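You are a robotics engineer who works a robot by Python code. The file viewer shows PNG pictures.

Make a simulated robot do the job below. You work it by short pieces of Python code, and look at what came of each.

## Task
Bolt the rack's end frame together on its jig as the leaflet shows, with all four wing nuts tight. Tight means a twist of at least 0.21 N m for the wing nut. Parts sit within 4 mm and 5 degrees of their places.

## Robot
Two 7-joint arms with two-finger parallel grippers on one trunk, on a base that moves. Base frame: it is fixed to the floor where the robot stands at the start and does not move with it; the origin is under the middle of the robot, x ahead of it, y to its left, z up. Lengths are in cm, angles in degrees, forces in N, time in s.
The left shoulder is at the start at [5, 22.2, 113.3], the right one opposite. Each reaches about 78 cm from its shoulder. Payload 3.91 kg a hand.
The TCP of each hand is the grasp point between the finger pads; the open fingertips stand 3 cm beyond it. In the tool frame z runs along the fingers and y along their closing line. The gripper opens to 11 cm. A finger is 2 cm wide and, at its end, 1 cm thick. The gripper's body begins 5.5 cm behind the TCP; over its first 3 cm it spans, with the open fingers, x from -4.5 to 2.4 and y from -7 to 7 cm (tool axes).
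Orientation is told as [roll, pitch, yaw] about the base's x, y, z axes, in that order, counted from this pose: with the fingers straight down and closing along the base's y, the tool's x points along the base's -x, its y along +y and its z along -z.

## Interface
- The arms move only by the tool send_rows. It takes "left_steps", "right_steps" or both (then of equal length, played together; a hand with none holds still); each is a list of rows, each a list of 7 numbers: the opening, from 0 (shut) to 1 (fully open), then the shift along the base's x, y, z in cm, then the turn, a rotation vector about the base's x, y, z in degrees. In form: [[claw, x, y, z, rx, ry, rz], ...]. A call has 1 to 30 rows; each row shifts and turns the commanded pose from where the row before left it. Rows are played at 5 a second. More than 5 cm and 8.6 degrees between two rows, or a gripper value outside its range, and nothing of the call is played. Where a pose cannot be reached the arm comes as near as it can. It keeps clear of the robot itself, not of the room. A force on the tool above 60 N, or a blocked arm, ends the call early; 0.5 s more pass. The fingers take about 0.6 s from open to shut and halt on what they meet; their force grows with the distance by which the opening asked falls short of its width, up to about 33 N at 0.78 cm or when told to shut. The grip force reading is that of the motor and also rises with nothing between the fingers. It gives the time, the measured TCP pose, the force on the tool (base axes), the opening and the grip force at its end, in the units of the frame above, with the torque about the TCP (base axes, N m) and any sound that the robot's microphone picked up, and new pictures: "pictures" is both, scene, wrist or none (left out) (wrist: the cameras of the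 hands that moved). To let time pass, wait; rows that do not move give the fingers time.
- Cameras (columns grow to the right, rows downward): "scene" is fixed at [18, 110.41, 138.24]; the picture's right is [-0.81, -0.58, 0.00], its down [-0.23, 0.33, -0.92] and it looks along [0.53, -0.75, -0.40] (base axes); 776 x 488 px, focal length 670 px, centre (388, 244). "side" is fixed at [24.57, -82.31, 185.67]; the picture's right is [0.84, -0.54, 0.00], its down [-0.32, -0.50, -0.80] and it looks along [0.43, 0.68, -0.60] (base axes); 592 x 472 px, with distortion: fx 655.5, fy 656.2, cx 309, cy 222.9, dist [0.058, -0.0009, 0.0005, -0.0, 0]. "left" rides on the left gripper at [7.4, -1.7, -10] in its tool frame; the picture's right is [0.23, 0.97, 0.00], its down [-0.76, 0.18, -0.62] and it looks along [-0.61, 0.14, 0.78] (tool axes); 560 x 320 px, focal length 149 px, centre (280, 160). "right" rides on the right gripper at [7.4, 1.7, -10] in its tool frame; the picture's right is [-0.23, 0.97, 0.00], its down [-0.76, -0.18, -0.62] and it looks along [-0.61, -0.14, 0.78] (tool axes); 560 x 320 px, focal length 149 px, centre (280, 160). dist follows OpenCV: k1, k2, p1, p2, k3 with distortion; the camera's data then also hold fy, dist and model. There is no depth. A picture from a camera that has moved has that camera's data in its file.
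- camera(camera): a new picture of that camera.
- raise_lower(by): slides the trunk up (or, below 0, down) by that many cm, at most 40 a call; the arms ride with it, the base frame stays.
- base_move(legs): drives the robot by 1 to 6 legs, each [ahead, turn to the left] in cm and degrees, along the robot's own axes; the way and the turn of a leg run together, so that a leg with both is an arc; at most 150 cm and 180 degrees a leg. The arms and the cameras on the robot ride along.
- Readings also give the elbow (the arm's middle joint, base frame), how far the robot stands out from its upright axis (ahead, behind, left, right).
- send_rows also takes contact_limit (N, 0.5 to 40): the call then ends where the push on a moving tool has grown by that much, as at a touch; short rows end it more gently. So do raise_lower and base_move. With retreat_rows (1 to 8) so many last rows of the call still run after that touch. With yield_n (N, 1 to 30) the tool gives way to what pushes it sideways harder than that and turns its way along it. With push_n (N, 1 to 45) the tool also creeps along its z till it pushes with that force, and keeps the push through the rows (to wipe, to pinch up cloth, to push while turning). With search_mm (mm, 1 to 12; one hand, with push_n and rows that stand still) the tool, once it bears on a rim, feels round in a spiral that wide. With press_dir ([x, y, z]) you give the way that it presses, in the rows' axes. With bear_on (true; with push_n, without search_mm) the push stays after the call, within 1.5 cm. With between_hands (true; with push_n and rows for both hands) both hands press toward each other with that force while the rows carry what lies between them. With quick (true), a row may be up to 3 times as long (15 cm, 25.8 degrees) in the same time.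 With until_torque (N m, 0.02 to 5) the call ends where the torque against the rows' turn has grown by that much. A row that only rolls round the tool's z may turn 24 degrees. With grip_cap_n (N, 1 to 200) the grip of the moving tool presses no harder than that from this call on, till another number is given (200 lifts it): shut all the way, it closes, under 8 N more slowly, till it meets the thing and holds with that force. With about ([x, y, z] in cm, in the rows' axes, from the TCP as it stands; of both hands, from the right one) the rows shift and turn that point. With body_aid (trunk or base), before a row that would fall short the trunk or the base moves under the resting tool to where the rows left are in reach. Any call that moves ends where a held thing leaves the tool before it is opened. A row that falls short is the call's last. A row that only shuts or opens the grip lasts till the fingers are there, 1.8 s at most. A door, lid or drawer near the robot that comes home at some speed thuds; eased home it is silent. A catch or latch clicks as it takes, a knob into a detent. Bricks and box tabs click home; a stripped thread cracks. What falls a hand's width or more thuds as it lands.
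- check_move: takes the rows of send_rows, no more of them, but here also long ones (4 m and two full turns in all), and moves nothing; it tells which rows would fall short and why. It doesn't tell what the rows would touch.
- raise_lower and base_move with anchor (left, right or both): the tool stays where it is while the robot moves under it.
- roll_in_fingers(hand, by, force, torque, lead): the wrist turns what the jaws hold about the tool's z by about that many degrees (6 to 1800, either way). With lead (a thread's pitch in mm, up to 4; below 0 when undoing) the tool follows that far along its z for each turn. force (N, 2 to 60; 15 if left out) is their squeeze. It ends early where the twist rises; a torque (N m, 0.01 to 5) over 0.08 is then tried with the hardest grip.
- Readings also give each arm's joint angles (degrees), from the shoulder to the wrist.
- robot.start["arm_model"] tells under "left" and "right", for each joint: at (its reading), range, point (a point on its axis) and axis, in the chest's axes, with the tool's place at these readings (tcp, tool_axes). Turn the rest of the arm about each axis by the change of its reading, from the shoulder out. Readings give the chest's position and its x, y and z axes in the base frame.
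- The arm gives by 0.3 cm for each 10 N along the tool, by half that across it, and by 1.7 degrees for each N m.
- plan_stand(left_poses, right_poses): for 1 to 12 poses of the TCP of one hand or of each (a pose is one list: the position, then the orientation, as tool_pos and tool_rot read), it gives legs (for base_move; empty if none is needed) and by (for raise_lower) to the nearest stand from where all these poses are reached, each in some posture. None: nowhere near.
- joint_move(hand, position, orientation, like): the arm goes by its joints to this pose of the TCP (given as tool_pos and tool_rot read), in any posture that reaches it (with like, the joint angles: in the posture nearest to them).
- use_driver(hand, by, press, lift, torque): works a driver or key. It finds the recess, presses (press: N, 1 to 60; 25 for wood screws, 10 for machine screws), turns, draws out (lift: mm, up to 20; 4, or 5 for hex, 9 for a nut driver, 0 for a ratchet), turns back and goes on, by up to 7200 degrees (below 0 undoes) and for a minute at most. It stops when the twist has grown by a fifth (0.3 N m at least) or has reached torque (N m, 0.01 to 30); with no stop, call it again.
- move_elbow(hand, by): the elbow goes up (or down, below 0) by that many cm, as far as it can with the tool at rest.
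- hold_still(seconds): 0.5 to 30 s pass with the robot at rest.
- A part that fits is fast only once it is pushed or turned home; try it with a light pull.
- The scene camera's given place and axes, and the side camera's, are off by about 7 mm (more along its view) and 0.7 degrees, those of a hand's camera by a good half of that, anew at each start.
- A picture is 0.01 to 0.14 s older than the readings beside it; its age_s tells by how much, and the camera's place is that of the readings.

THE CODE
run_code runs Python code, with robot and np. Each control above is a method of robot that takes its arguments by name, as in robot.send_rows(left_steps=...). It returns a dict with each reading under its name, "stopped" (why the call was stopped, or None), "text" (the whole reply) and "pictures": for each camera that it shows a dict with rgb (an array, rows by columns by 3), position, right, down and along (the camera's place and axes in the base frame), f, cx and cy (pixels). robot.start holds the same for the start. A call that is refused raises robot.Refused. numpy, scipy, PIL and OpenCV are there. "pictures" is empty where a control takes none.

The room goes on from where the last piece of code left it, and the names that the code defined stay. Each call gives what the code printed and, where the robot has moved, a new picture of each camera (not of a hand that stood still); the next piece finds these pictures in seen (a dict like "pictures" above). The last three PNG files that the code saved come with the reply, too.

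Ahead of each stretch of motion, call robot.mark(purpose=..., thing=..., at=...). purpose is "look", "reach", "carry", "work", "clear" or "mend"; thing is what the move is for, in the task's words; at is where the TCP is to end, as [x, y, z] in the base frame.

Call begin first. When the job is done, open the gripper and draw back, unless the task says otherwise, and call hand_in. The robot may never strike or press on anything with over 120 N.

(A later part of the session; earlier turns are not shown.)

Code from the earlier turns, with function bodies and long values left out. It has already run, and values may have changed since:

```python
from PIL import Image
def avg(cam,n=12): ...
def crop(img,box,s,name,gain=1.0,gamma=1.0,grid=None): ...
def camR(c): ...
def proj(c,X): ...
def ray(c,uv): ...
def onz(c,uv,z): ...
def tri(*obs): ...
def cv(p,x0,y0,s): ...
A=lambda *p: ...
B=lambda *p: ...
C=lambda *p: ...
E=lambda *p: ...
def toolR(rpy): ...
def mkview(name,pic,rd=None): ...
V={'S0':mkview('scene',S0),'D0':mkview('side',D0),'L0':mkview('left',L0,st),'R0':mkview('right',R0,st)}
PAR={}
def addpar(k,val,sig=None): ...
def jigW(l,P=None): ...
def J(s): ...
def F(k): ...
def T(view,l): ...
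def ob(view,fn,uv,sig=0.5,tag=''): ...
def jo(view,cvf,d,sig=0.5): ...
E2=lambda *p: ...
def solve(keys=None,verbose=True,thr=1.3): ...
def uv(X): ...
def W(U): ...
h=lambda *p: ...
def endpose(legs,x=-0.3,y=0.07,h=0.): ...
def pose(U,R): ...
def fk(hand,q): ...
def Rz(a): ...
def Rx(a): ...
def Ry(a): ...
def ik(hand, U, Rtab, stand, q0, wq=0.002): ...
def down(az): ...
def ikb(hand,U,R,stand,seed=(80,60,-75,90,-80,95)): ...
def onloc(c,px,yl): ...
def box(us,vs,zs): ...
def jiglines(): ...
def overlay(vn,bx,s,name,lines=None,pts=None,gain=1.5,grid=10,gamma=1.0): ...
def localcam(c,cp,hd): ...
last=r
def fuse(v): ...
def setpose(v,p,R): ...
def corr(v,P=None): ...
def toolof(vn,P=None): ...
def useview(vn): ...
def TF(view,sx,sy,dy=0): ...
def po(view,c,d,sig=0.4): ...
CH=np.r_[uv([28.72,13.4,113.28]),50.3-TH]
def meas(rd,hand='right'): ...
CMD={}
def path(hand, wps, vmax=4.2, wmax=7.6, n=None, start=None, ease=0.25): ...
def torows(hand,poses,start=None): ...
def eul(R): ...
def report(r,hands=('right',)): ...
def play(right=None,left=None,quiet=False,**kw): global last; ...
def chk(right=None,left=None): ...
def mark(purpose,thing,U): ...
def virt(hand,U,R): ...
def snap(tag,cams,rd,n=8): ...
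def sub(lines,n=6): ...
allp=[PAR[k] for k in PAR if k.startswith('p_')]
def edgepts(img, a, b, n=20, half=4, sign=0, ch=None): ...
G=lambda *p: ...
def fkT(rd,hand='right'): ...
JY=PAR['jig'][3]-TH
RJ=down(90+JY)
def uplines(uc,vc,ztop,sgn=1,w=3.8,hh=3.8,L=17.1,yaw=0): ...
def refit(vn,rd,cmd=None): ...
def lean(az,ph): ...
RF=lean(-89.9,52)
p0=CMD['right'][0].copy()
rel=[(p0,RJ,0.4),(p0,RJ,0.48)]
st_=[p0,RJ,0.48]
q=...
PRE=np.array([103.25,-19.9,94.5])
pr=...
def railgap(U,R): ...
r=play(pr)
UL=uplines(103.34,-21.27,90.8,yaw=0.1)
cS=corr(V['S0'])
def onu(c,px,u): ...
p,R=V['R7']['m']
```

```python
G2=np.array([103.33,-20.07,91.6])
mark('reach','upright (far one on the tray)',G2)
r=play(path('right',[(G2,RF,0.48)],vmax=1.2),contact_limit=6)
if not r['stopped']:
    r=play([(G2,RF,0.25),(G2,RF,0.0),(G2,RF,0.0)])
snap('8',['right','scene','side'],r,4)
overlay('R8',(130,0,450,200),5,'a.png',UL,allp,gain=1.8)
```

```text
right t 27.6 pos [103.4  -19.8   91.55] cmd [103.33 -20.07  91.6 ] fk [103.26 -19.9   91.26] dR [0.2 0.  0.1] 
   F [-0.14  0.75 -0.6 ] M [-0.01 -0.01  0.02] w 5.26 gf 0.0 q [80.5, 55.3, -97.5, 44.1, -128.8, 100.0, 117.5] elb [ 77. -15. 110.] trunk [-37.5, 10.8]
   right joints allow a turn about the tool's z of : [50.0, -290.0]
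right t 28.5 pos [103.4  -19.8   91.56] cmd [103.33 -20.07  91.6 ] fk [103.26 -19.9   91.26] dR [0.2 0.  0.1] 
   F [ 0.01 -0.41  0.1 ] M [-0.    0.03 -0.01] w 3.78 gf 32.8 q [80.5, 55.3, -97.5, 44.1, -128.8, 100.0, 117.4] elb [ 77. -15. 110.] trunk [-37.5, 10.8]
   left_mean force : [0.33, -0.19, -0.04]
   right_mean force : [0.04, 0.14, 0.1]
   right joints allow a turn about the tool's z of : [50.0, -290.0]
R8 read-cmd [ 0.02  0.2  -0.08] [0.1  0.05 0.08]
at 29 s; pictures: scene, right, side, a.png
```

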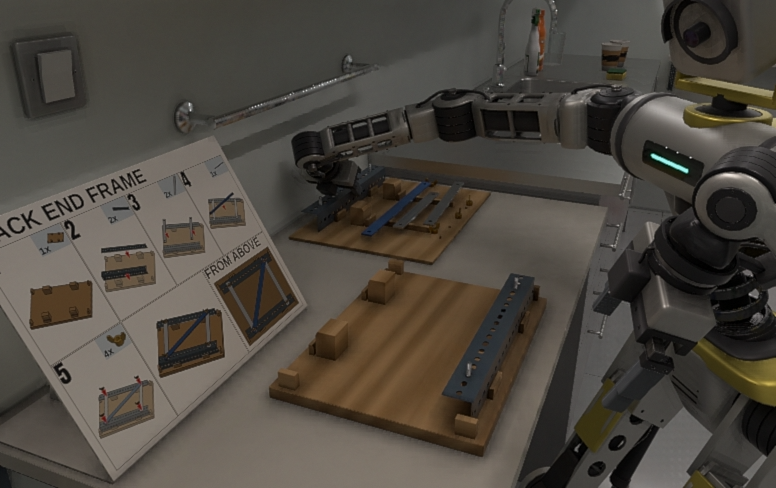

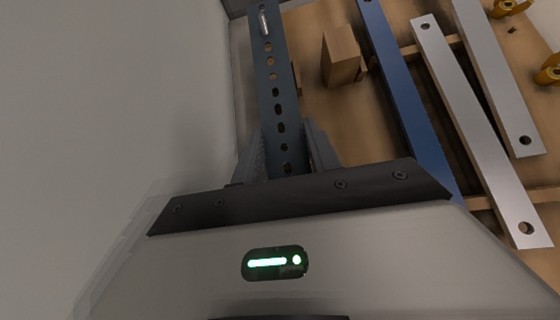

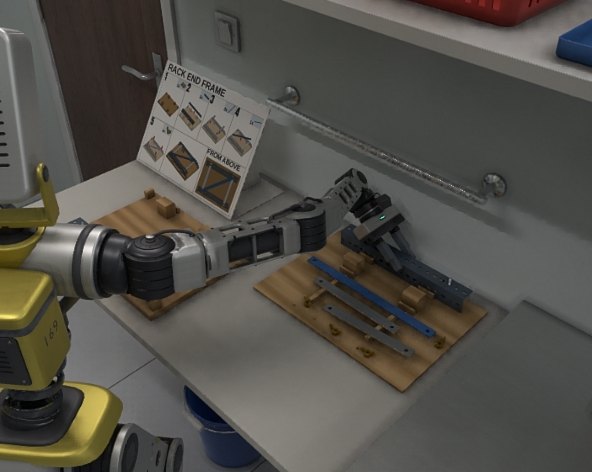

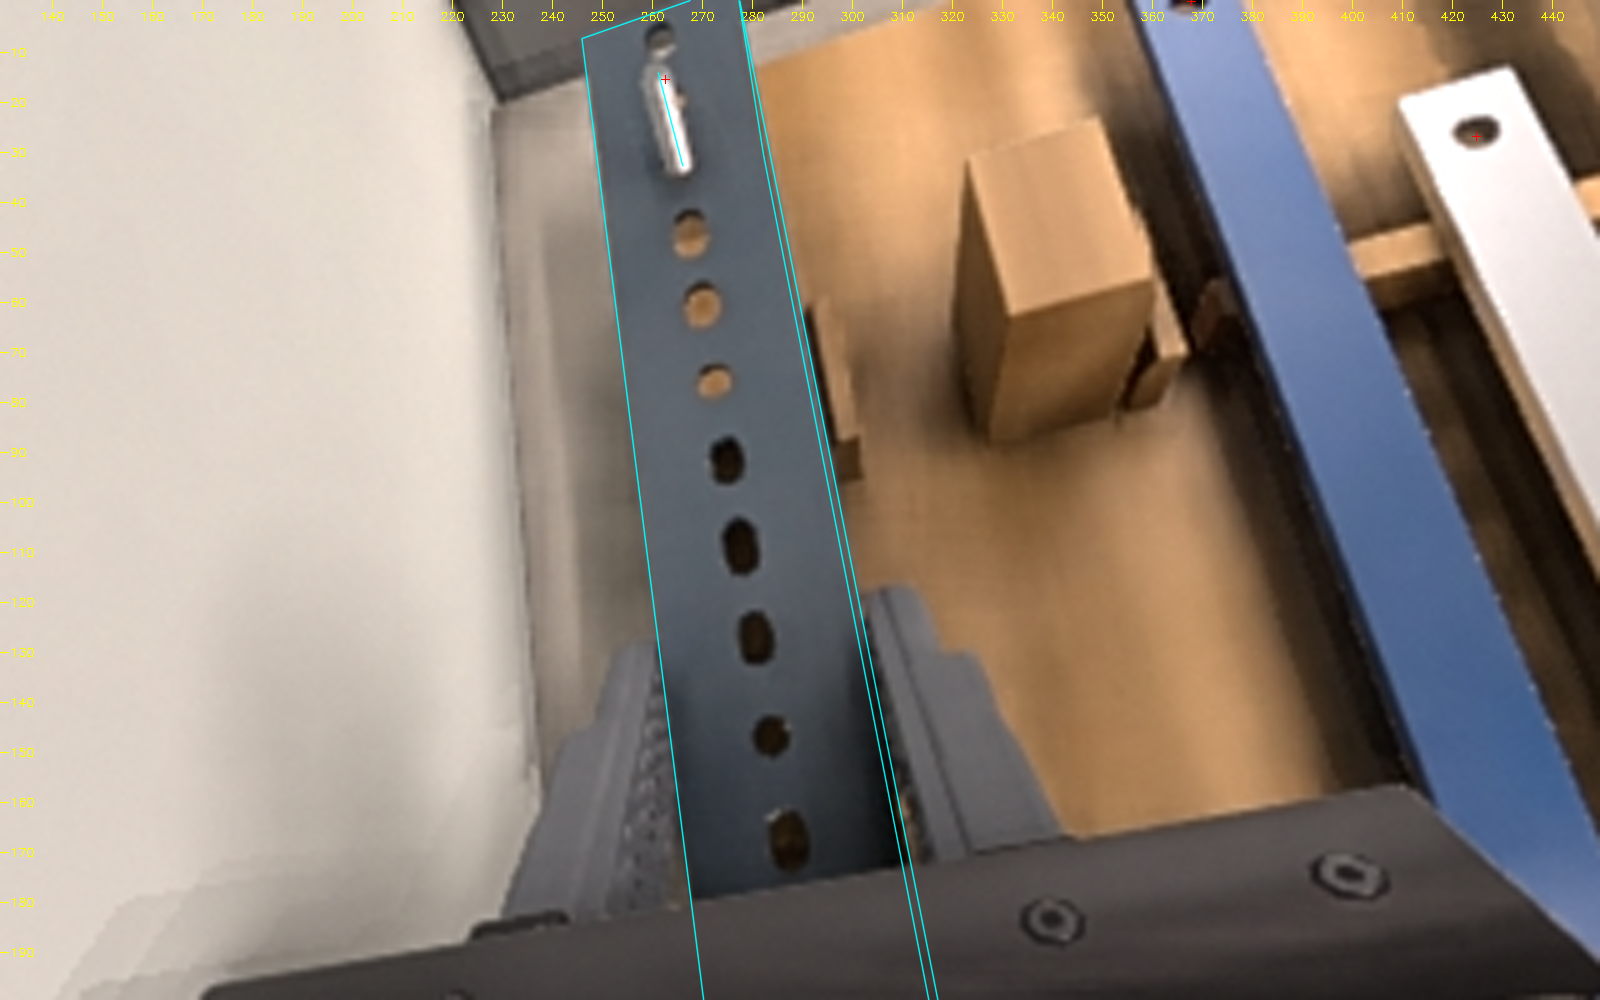

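```python
RJF=lean(90+JY,52)
PF=uv(jigW([10.03,-1.4,0])); print(PF)
H2=np.array([PF[0],PF[1],97.3])
pr=path('right',[(G2+[0,0,2.3],RF,0),([100.3,-20,96.3],RF,0),([92.5,-19,98.6],lean(-66,52),0),([87,-13,99.6],lean(0,52),0),([83.5,1.5,99.8],lean(58,52),0),([79.5,16,99.2],lean(85,52),0),(H2,RJF,0)],vmax=3.2,wmax=8.0,n=35,ease=0.12)
print(np.array([p[0] for p in pr]).T); print(np.linalg.norm(np.array(torows('right',pr))[:,4:],axis=1).max())
print([round(float(railgap(U,R)),1) for U,R,_ in pr[:10]])
q=np.array(last['right_joint angles'])
loc=(np.array([[103.34+a,-21.27+b,87.0] for a in (-1.9,1.9) for b in (-17.1,17.1)])-V['R8']['m'][0])@RF
for U,R,_ in pr[::2]:
    q,e,pp=ik('right',U,R,CH,q); cs=U+loc@R.T; i=np.argmax(cs[:,0]); print(q.round(0),round(e,2),pp[3].round(0),pp[5].round(0),cs[i].round(1))
chk(pr[1::2]+[pr[-1]])
```

```text
[78.29 24.73 87.87]
[[103.33 103.33 102.98 100.96  98.37  95.62  93.3   92.03  91.13  90.37  89.72  89.16  88.67  88.21  87.77  87.31  86.81  86.36  85.94  85.55  85.16  84.76
   84.32  83.83  83.2   82.37  81.51  80.69  79.96  79.39  78.93  78.61  78.42  78.32  78.29]
 [-20.07 -20.07 -20.06 -20.02 -19.88 -19.59 -19.22 -18.82 -18.37 -17.88 -17.33 -16.72 -16.04 -15.3  -14.48 -13.59 -12.61 -11.37  -9.87  -8.15  -6.24  -4.2
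   -2.05   0.16   2.63   5.42   8.2   10.98  13.79  16.64  19.45  21.77  23.42  24.41  24.73]
 [ 91.96  93.01  94.66  95.99  97.06  97.87  98.43  98.69  98.88  99.04  99.18  99.29  99.38  99.46  99.52  99.57  99.62  99.65  99.69  99.72  99.75  99.77
   99.79  99.8   99.79  99.74  99.64  99.51  99.35  99.14  98.68  98.12  97.67  97.39  97.3 ]]
7.270701450997111
[4.2, 3.2, 1.6, 0.7, 2.1, 5.6, 9.3, 11.1, 12.3, 13.3]
[  81.   56.  -98.   44. -129.  101.  117.] 0.0 [ 77. -15. 110.] [103.  -5. 104.] [105.2 -38.6  87.4]
[  85.   58.  -97.   49. -130.  104.  116.] 0.0 [ 77. -17. 111.] [103.  -5. 106.] [104.9 -38.6  90.1]
[  88.   71.  -97.   76. -132.  112.  121.] 0.0 [ 74. -23. 113.] [ 97.  -5. 109.] [102.  -38.1  92.5]
[  90.   83.  -96.  102. -135.  114.  119.] 0.0 [ 71. -28. 113.] [ 88.  -5. 110.] [101.4 -36.   93.9]
[  90.   91.  -96.  116. -140.  109.  112.] 0.0 [ 68. -31. 113.] [ 83.  -6. 111.] [103.2 -32.6  94.4]
[  90.   98.  -95.  126. -143.  100.  104.] 0.0 [ 65. -33. 113.] [ 78.  -8. 111.] [104.9 -28.   94.7]
[  89.  105.  -95.  133. -145.   89.   94.] 0.0 [ 62. -35. 113.] [ 75.  -9. 111.] [106.1 -22.6  94.9]
[  89.  112.  -94.  137. -145.   76.   84.] 0.0 [ 58. -36. 113.] [ 73. -11. 111.] [106.3 -16.4  95. ]
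[  88.  118.  -94.  139. -142.   61.   71.] 0.0 [ 55. -37. 114.] [ 72. -13. 111.] [105.4 -13.7  95.1]
[  86.  120.  -92.  139. -135.   48.   58.] 0.0 [ 54. -37. 114.] [ 72. -14. 111.] [104.2  -6.2  95.2]
[  83.  119.  -90.  138. -124.   39.   42.] 0.0 [ 55. -37. 115.] [ 72. -14. 111.] [101.9   1.9  95.2]
[  81.  114.  -87.  135. -110.   33.   23.] 0.0 [ 57. -36. 115.] [ 74. -13. 111.] [98.5 10.  95.3]
[ 81. 107. -87. 132. -95.  32.   4.] 0.0 [ 61. -35. 114.] [ 76. -10. 111.] [94.  17.8 95.3]
[ 82.  97. -87. 130. -92.  34.  -1.] 0.0 [ 65. -32. 114.] [ 77.  -6. 111.] [89.3 25.1 95.1]
[ 82.  86. -86. 126. -89.  35.  -5.] 0.0 [ 70. -29. 113.] [ 78.  -1. 111.] [84.8 31.8 94.8]
[ 82.  74. -87. 121. -92.  35.  -4.] 0.0 [ 74. -24. 112.] [ 78.   5. 110.] [81.9 37.8 94.2]
[ 81.  66. -88. 117. -95.  35.  -1.] 0.0 [ 76. -20. 111.] [ 78.   8. 109.] [80.6 41.9 93.1]
[ 81.  63. -88. 115. -96.  34.  -0.] 0.0 [ 76. -19. 111.] [ 78.  10. 109.] [80.3 43.2 92.8]
18 every row is in reach
at 29 s; pictures: scene, side
```

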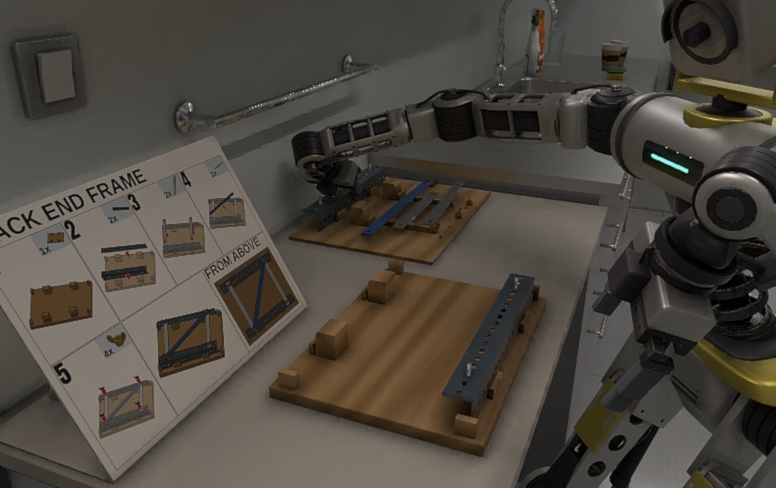

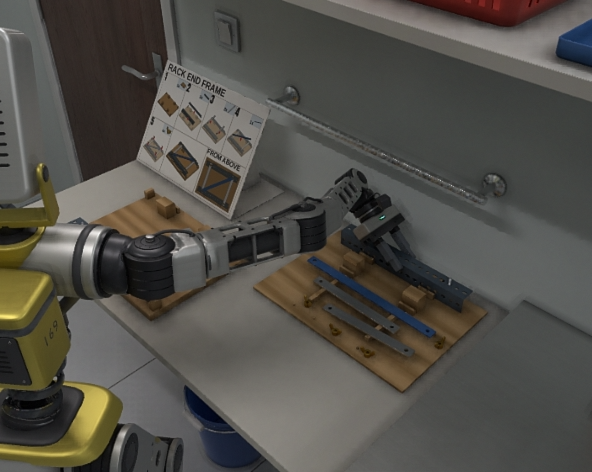

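```python
pr=path('right',[(G2+[0,0,2.2],RF,0),([100.3,-20,95.9],RF,0),([92.5,-19,98.6],lean(-68,52),0),([87,-13,99.6],lean(0,52),0),([83.5,1.5,99.8],lean(58,52),0),([79.5,16,99.2],lean(85,52),0),(H2,RJF,0)],vmax=3.2,wmax=8.0,n=30,ease=0.11)
print(np.linalg.norm(np.array(torows('right',pr))[:,4:],axis=1).max(),[round(float(railgap(U,R)),1) for U,R,_ in pr[:8]]); print(np.array([p[0] for p in pr[:6]]).T)
mark('carry','upright (to the far slot of the jig)',[PF[0],PF[1],92.5])
r=play(pr)
snap('9',['right','scene','left','side'],r)
p,R=V['R9']['m']; p8,R8=V['R8']['m']
def moved(L,a,b): return W((uv(L)-a[0])@a[1]@b[1].T+b[0])
UL2=moved(UL,V['R8']['m'],V['R9']['m']); print(uv(UL2[0]),uv(UL2[2]))
LL=np.concatenate([UL2,jiglines()])
a=overlay('S9',(255,215,425,405),5,None,LL,gain=1.8); b=crop(V['S9']['rgb'],(255,215,425,405),5,None,1.8,grid=10)
Image.fromarray(np.hstack([a,b])).save('a.png')
overlay('R9',(200,0,560,190),4,'b.png',LL,gain=1.5)
overlay('L9',(120,70,300,200),8,'c.png',LL,gain=1.5)
```

```text
8.000029437057188 [3.8, 1.6, 1.2, 3.8, 7.9, 10.6, 12.2, 13.3]
[[103.33 102.72  99.87  96.9   93.94  92.19]
 [-20.07 -20.06 -19.98 -19.74 -19.34 -18.87]
 [ 92.44  94.68  96.1   97.27  98.22  98.66]]
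right t 35.6 pos [78.18 24.7  97.19] cmd [78.29 24.73 97.3 ] fk [78.18 24.68 97.28] dR [ 0.2   0.06 -0.15] 
   F [-0.44  0.31 -4.7 ] M [-0.05  0.03  0.04] w 3.78 gf 32.9 q [83.7, 63.1, -91.1, 115.3, -95.8, 33.0, 0.5] elb [ 76. -19. 112.] trunk [-37.5, 10.8]
   right joints allow a turn about the tool's z of : [170.0, -170.0]
R9 read-cmd [-0.02 -0.05 -0.14] [ 0.18  0.08 -0.07]
L9 read-cmd [ 0.12 -0.04  0.09] [ 0.17  0.14 -0.12]
[[80.28 43.17 96.53]
 [80.09  8.97 96.36]] [[80.28 43.19 92.73]
 [80.08  8.99 92.56]]
at 36 s; pictures: scene, right, side, a.png, b.png, c.png
```

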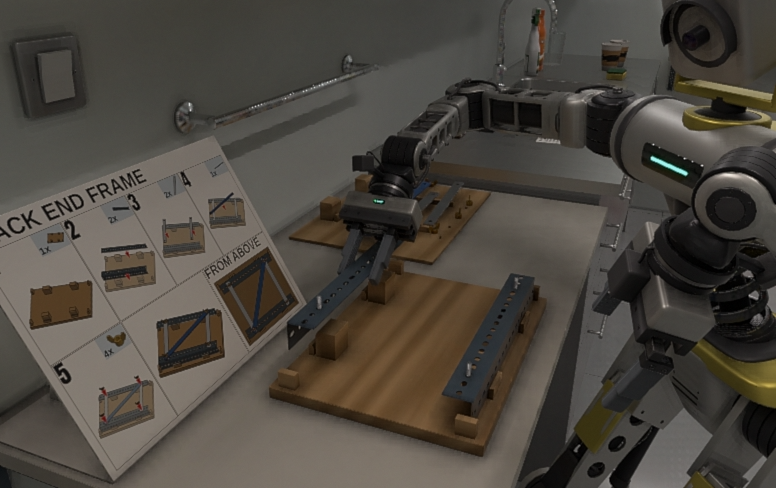

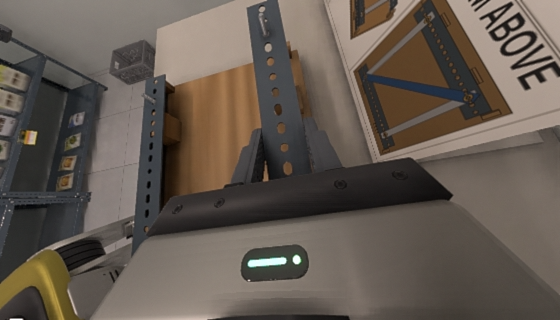

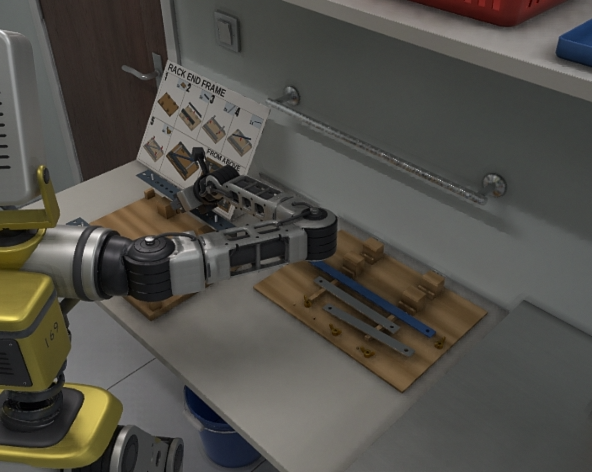

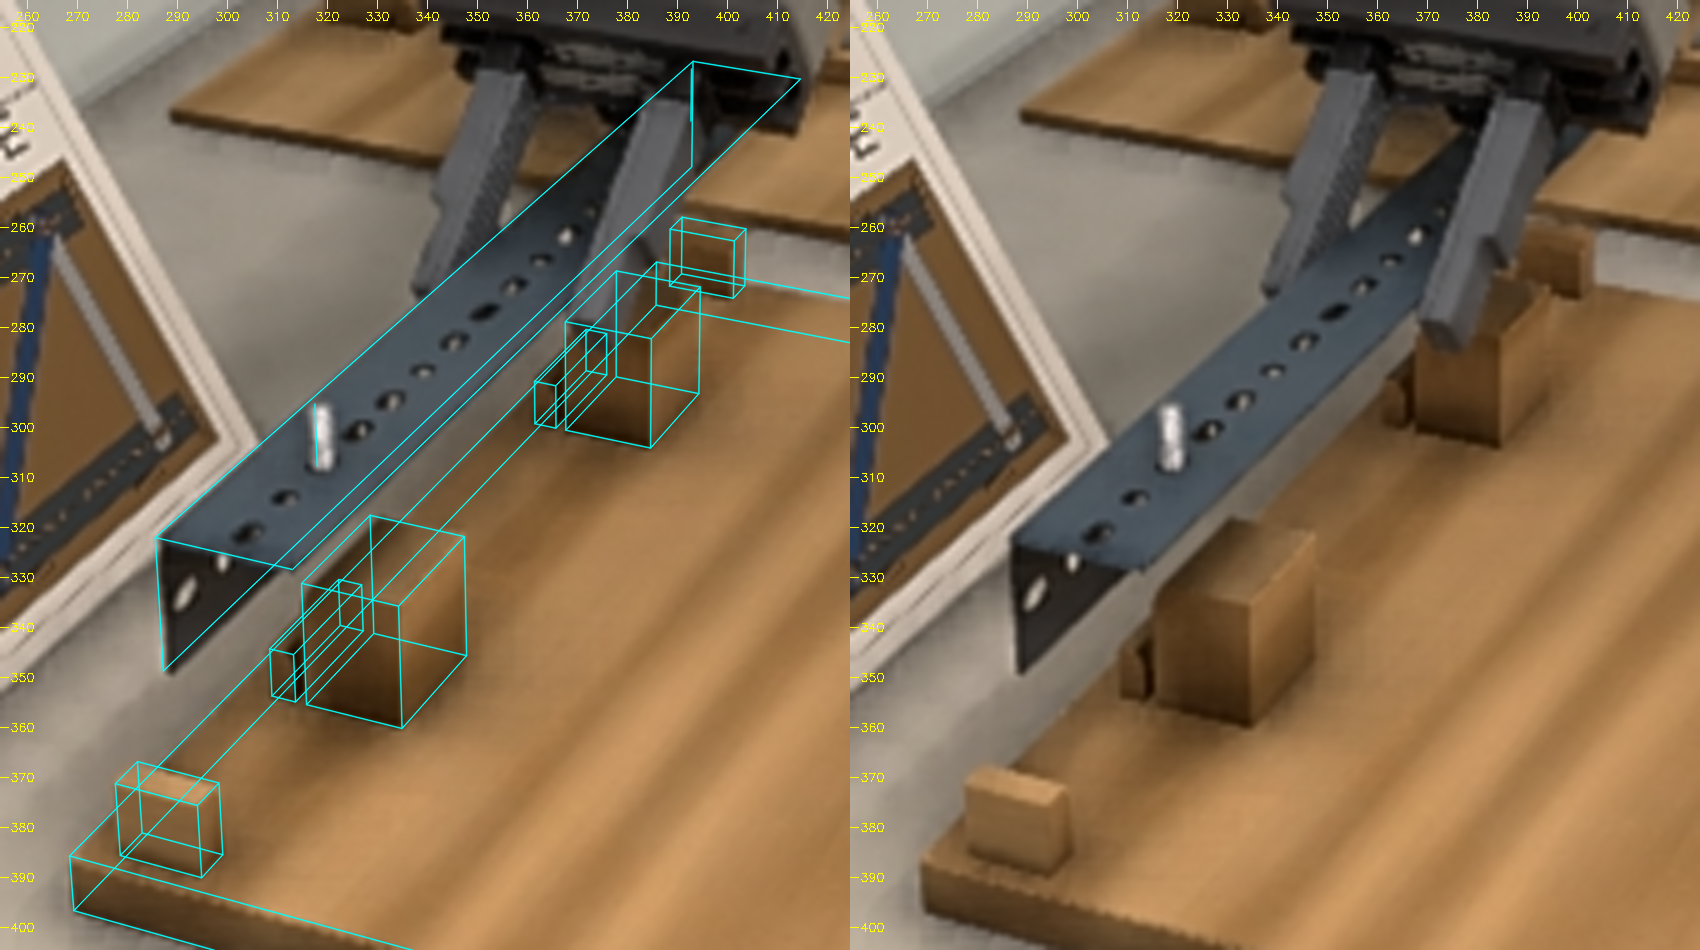

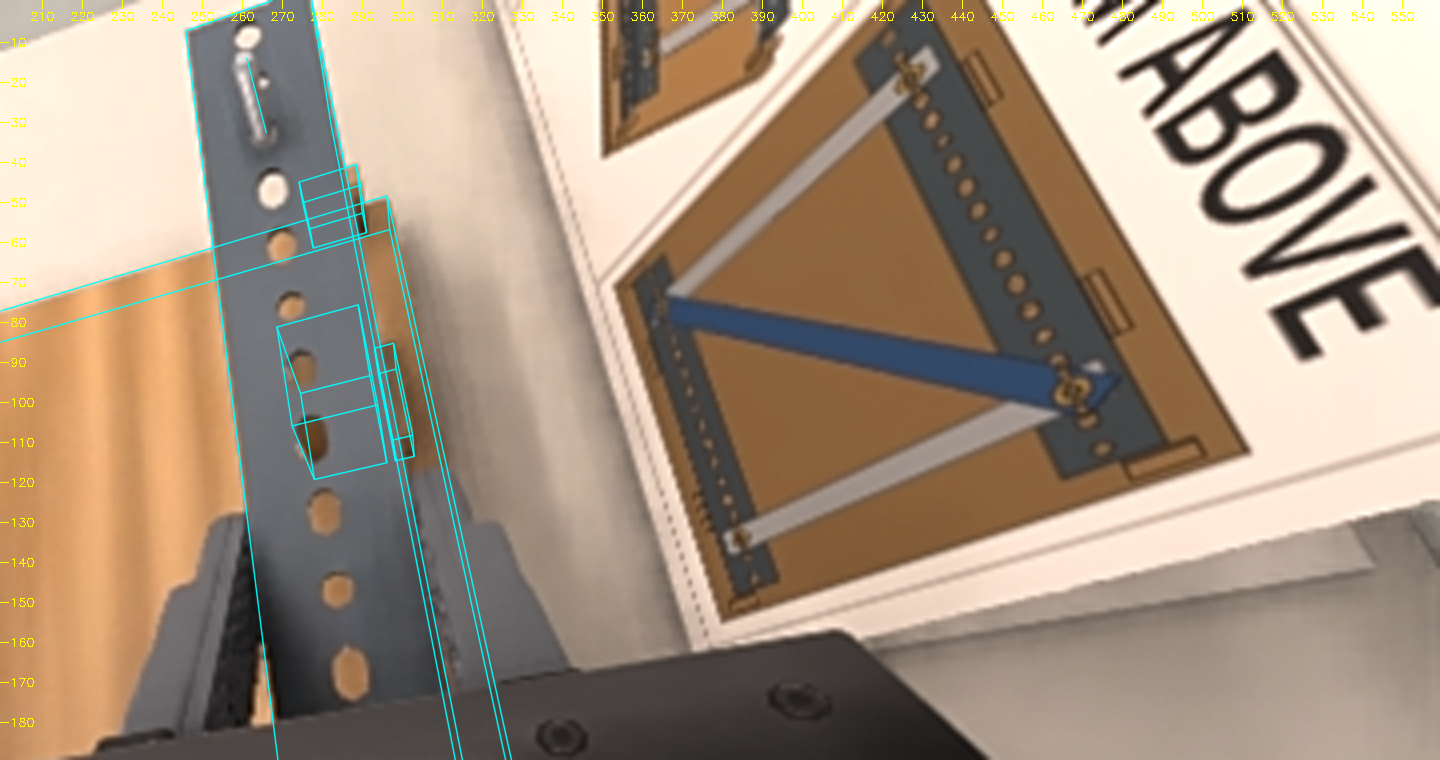

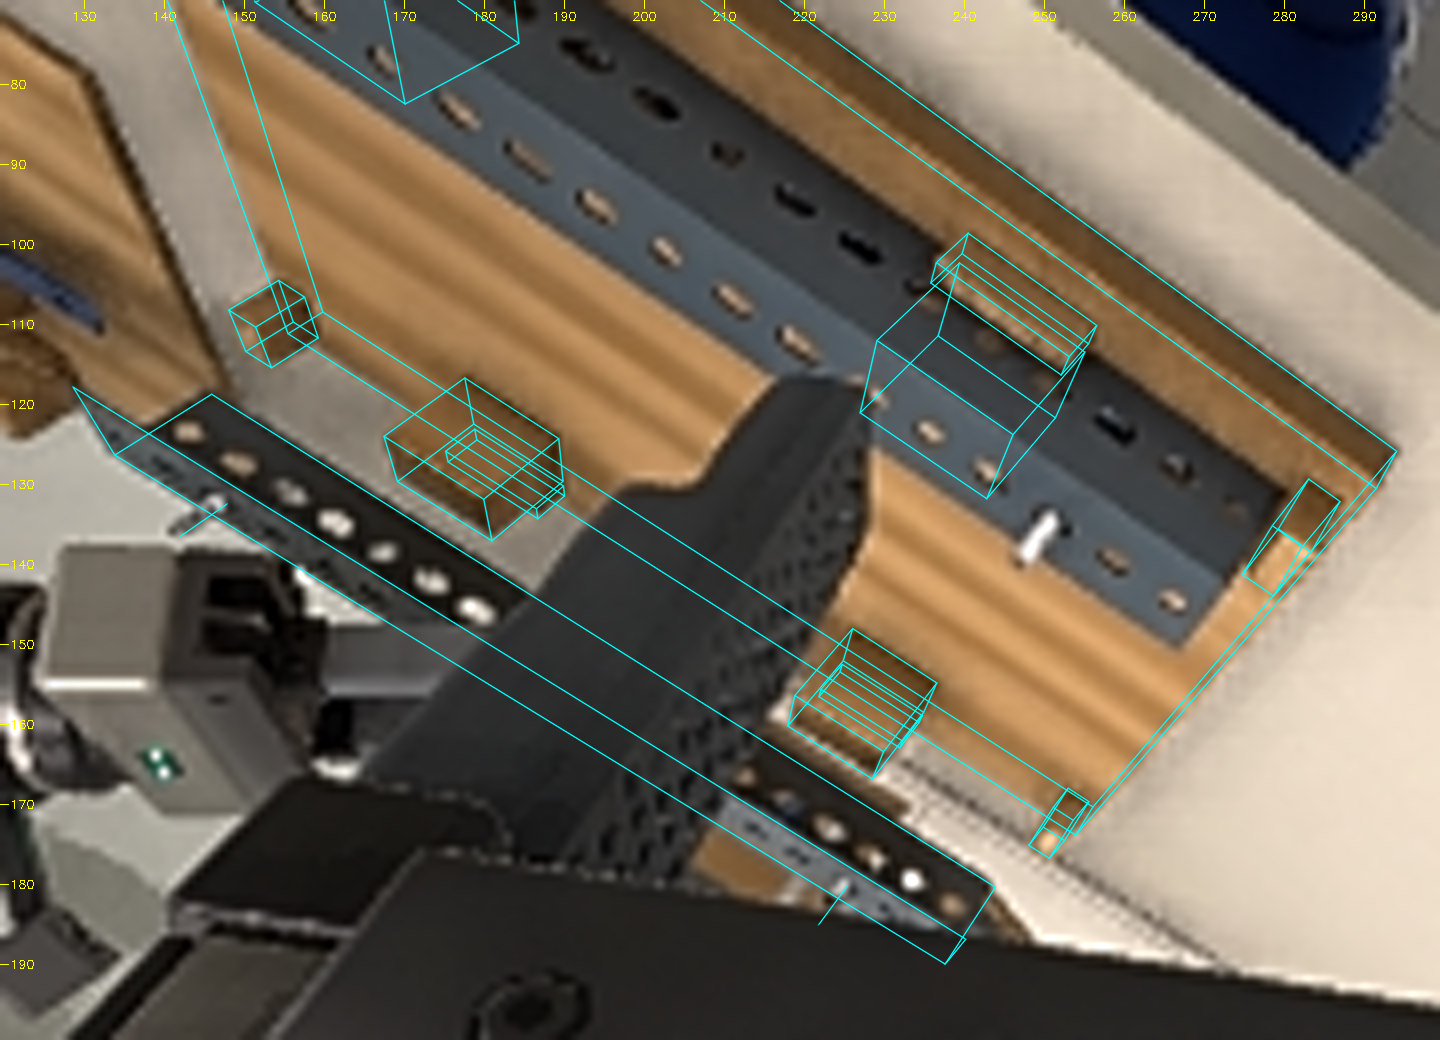

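```python
T2=np.array([78.39,24.78,92.45])
r=play(path('right',[([78.39,24.78,96.6],RJF,0),(T2,RJF,0)],vmax=0.6),contact_limit=8)
snap('10',['right','scene','left'],r,6)
UL=uplines(78.30,26.13,91.85,sgn=-1,yaw=JY)
LL=np.concatenate([UL,jiglines()])
a=overlay('S10',(255,215,425,405),5,None,LL,gain=1.8); b=crop(V['S10']['rgb'],(255,215,425,405),5,None,1.8,grid=10)
Image.fromarray(np.hstack([a,b])).save('a.png')
overlay('L10',(120,70,300,200),8,'c.png',UL,gain=1.5)
```

```text
right t 38.3 pos [78.27 24.9  92.57] cmd [78.39 24.78 92.45] fk [78.28 24.85 92.58] dR [ 0.2  -0.12 -0.09] 
   F [ 0.51 -0.94 -0.4 ] M [0.02 0.01 0.02] w 3.78 gf 32.7 q [77.8, 61.5, -93.0, 112.7, -100.9, 27.6, 0.1] elb [ 76. -18. 110.] trunk [-37.5, 10.8]
   right joints allow a turn about the tool's z of : [170.0, -250.0]
R10 read-cmd [-0.01  0.13  0.14] [ 0.22 -0.08 -0.06]
L10 read-cmd [ 0.09 -0.04  0.1 ] [ 0.24  0.09 -0.1 ]
at 38 s; pictures: scene, right, side, a.png, c.png
```

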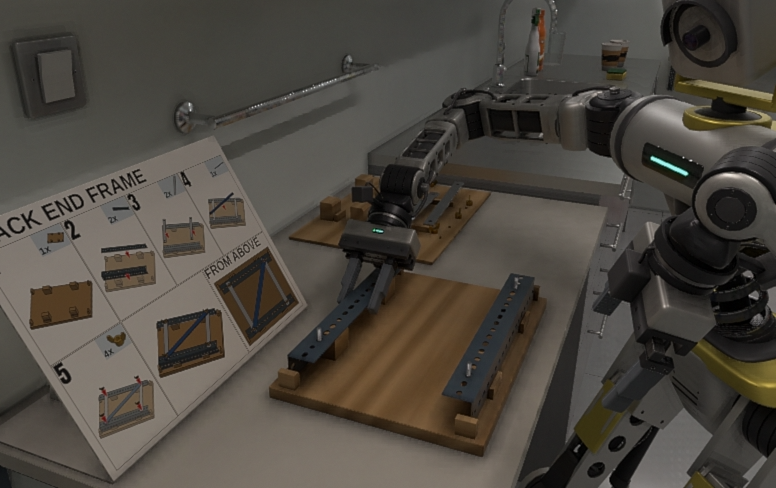

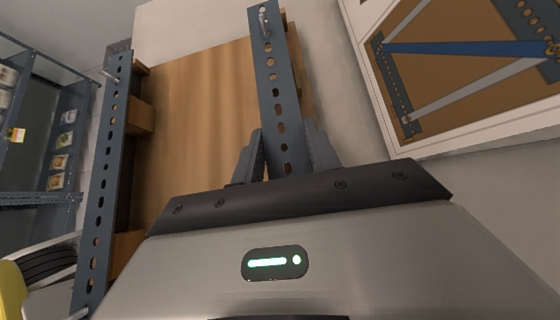

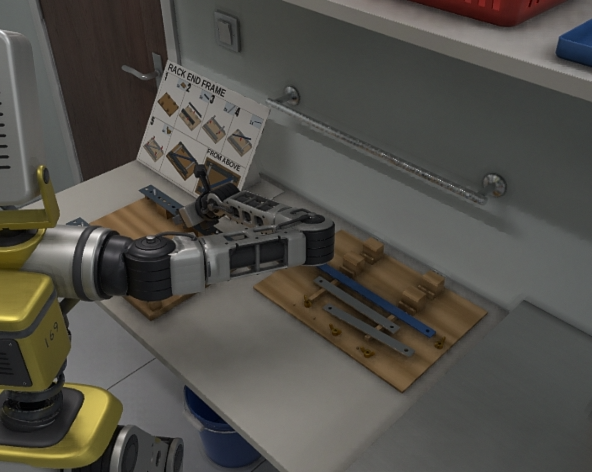

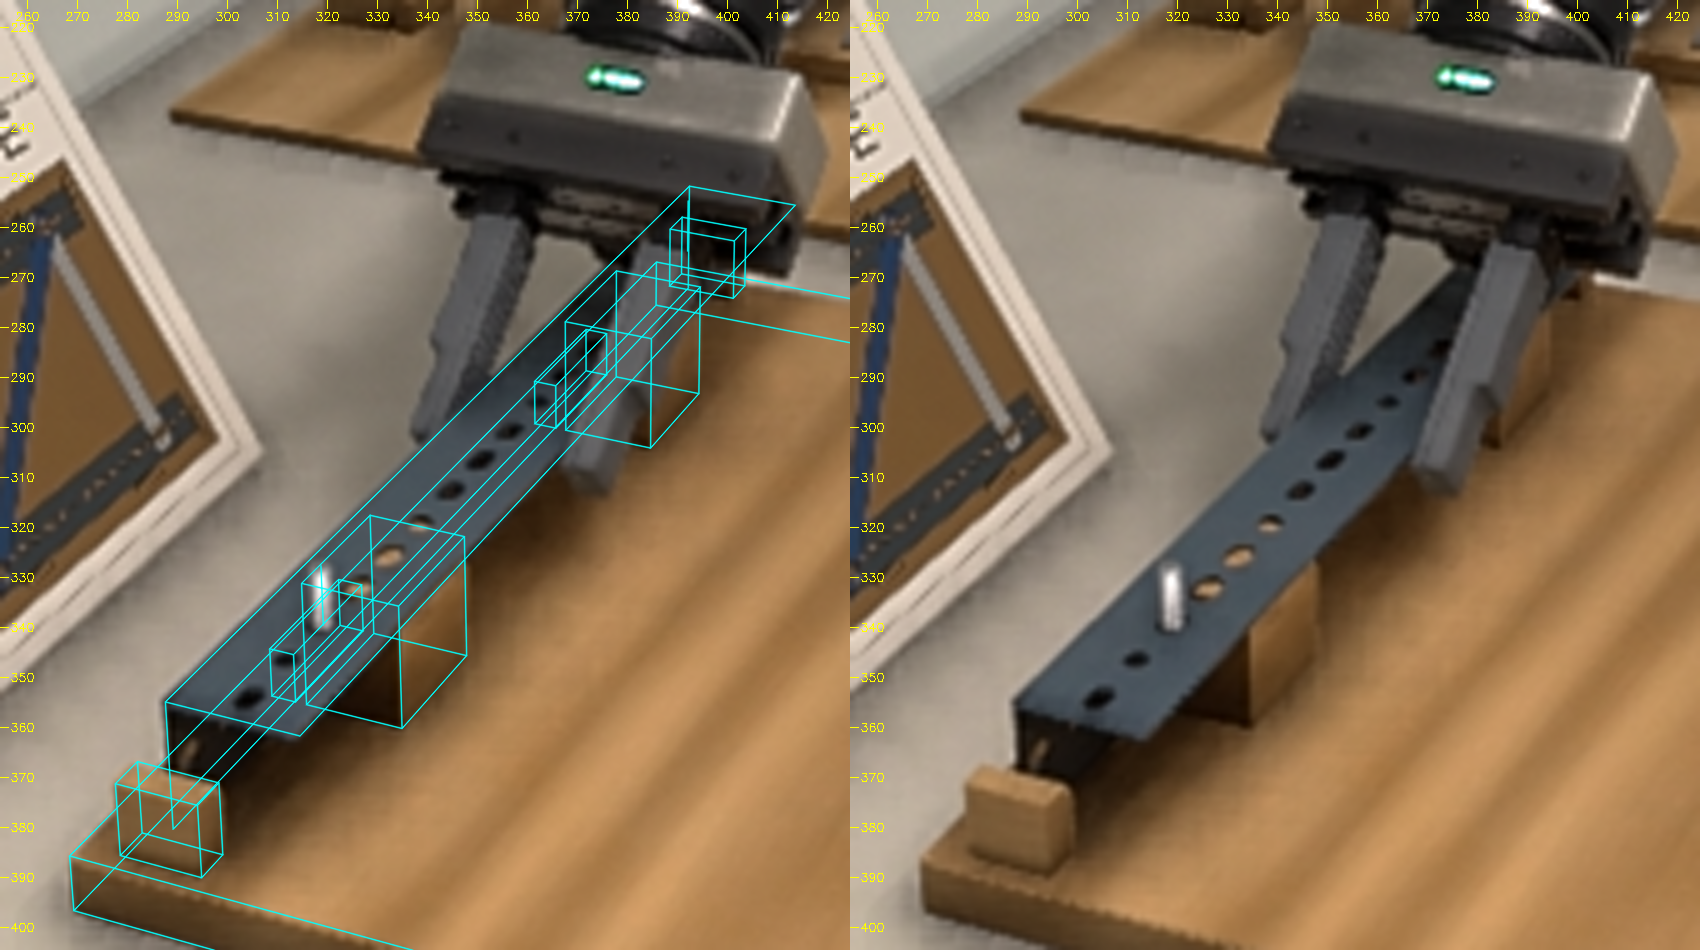

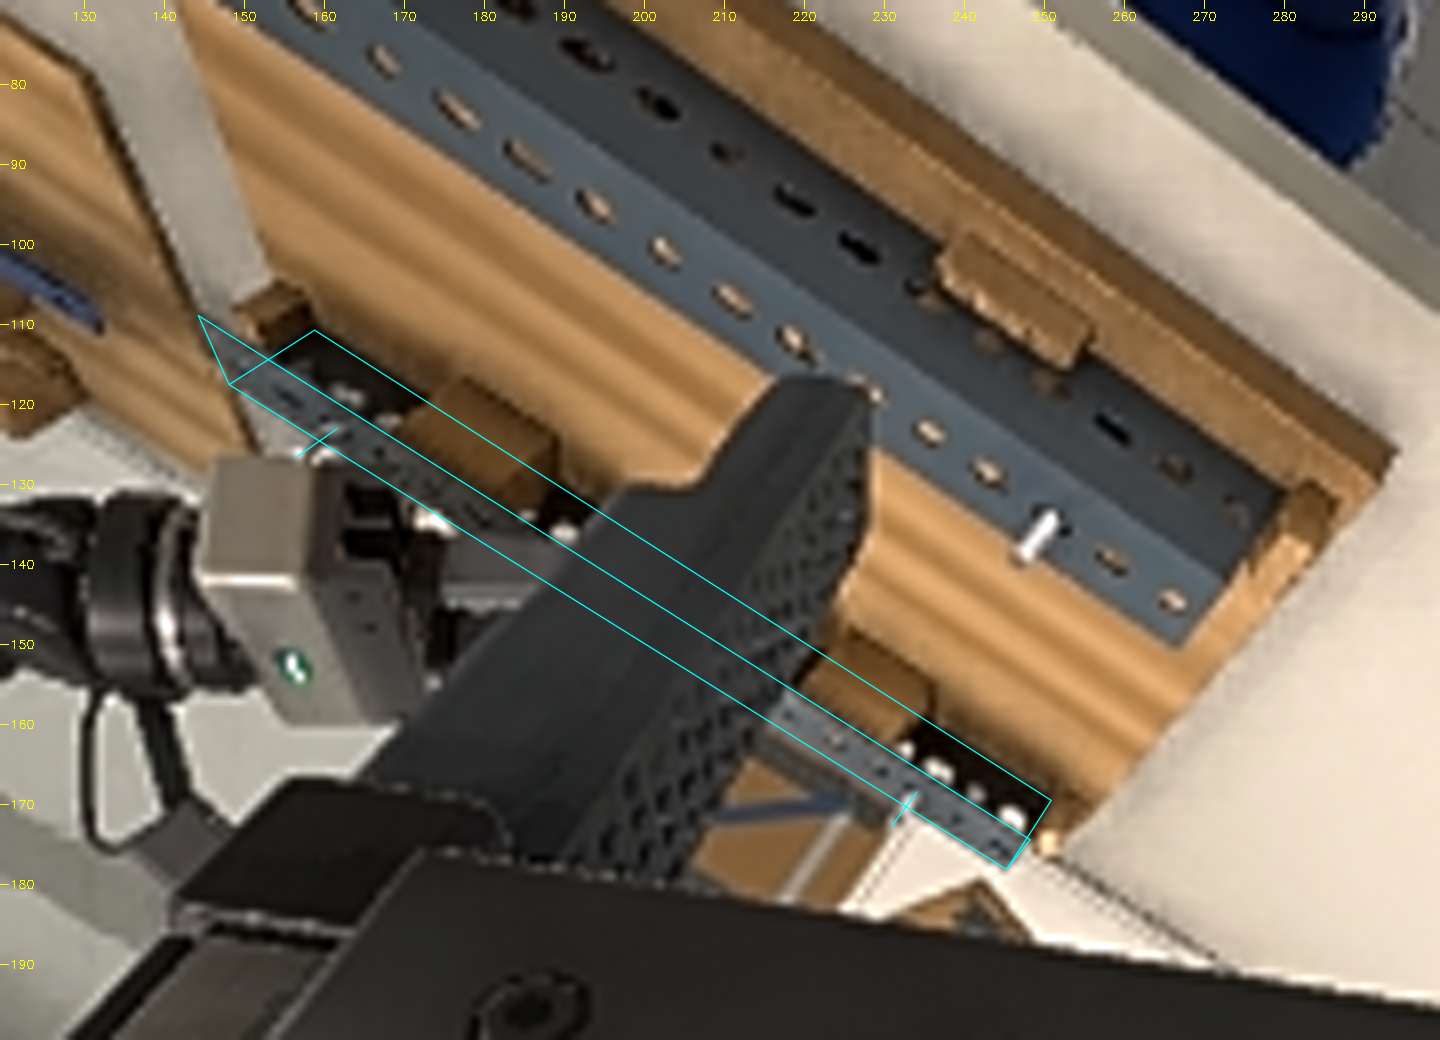

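```python
p0=CMD['right'][0].copy()
mark('clear','upright (second, in the jig)',p0)
r=play([(p0,RJF,0.4),(p0,RJF,0.48)],quiet=True)
RB=down(90.05)
PRE=np.array([86.8,-18.9,93.0])
pr=path('right',[(p0+[0,0,3.6],RJF,0.48),([80,14,100],lean(90,40),0.4),([85.5,-12,97],lean(90,6),0.27),(PRE,RB,0.255)],vmax=4.0)
chk(pr)
mark('reach','flat bar (first)',PRE)
r=play(pr)
snap('11',['right','scene','left','side'],r,12)
allp=[PAR[k] for k in PAR if k.startswith('p_')]
overlay('R11',(130,0,450,200),5,'a.png',None,allp,gain=1.0)
crop(V['S11']['rgb'],(270,235,560,450),6,'b.png',1.6,grid=10)
crop(V['L11']['rgb'],(100,10,300,190),8,'c.png',1.5,grid=10)
```

```text
15 every row is in reach
right t 43.0 pos [ 86.69 -18.69  92.92] cmd [ 86.8 -18.9  93. ] fk [ 86.59 -18.8   93.05] dR [0.1  0.3  0.15] 
   F [-0.55  0.74 -0.4 ] M [-0.01  0.   -0.02] w 2.9 gf 0.1 q [85.5, 103.6, -88.8, 102.5, -89.4, 86.9, -53.7] elb [ 62. -34. 114.] trunk [-37.5, 10.8]
   right joints allow a turn about the tool's z of : [220.0, -110.0]
R11 read-cmd [-0.06  0.16 -0.16] [0.13 0.3  0.11]
L11 read-cmd [0.09 0.01 0.12] [ 0.24  0.1  -0.1 ]
at 43 s; pictures: scene, right, side, a.png, b.png, c.png
```

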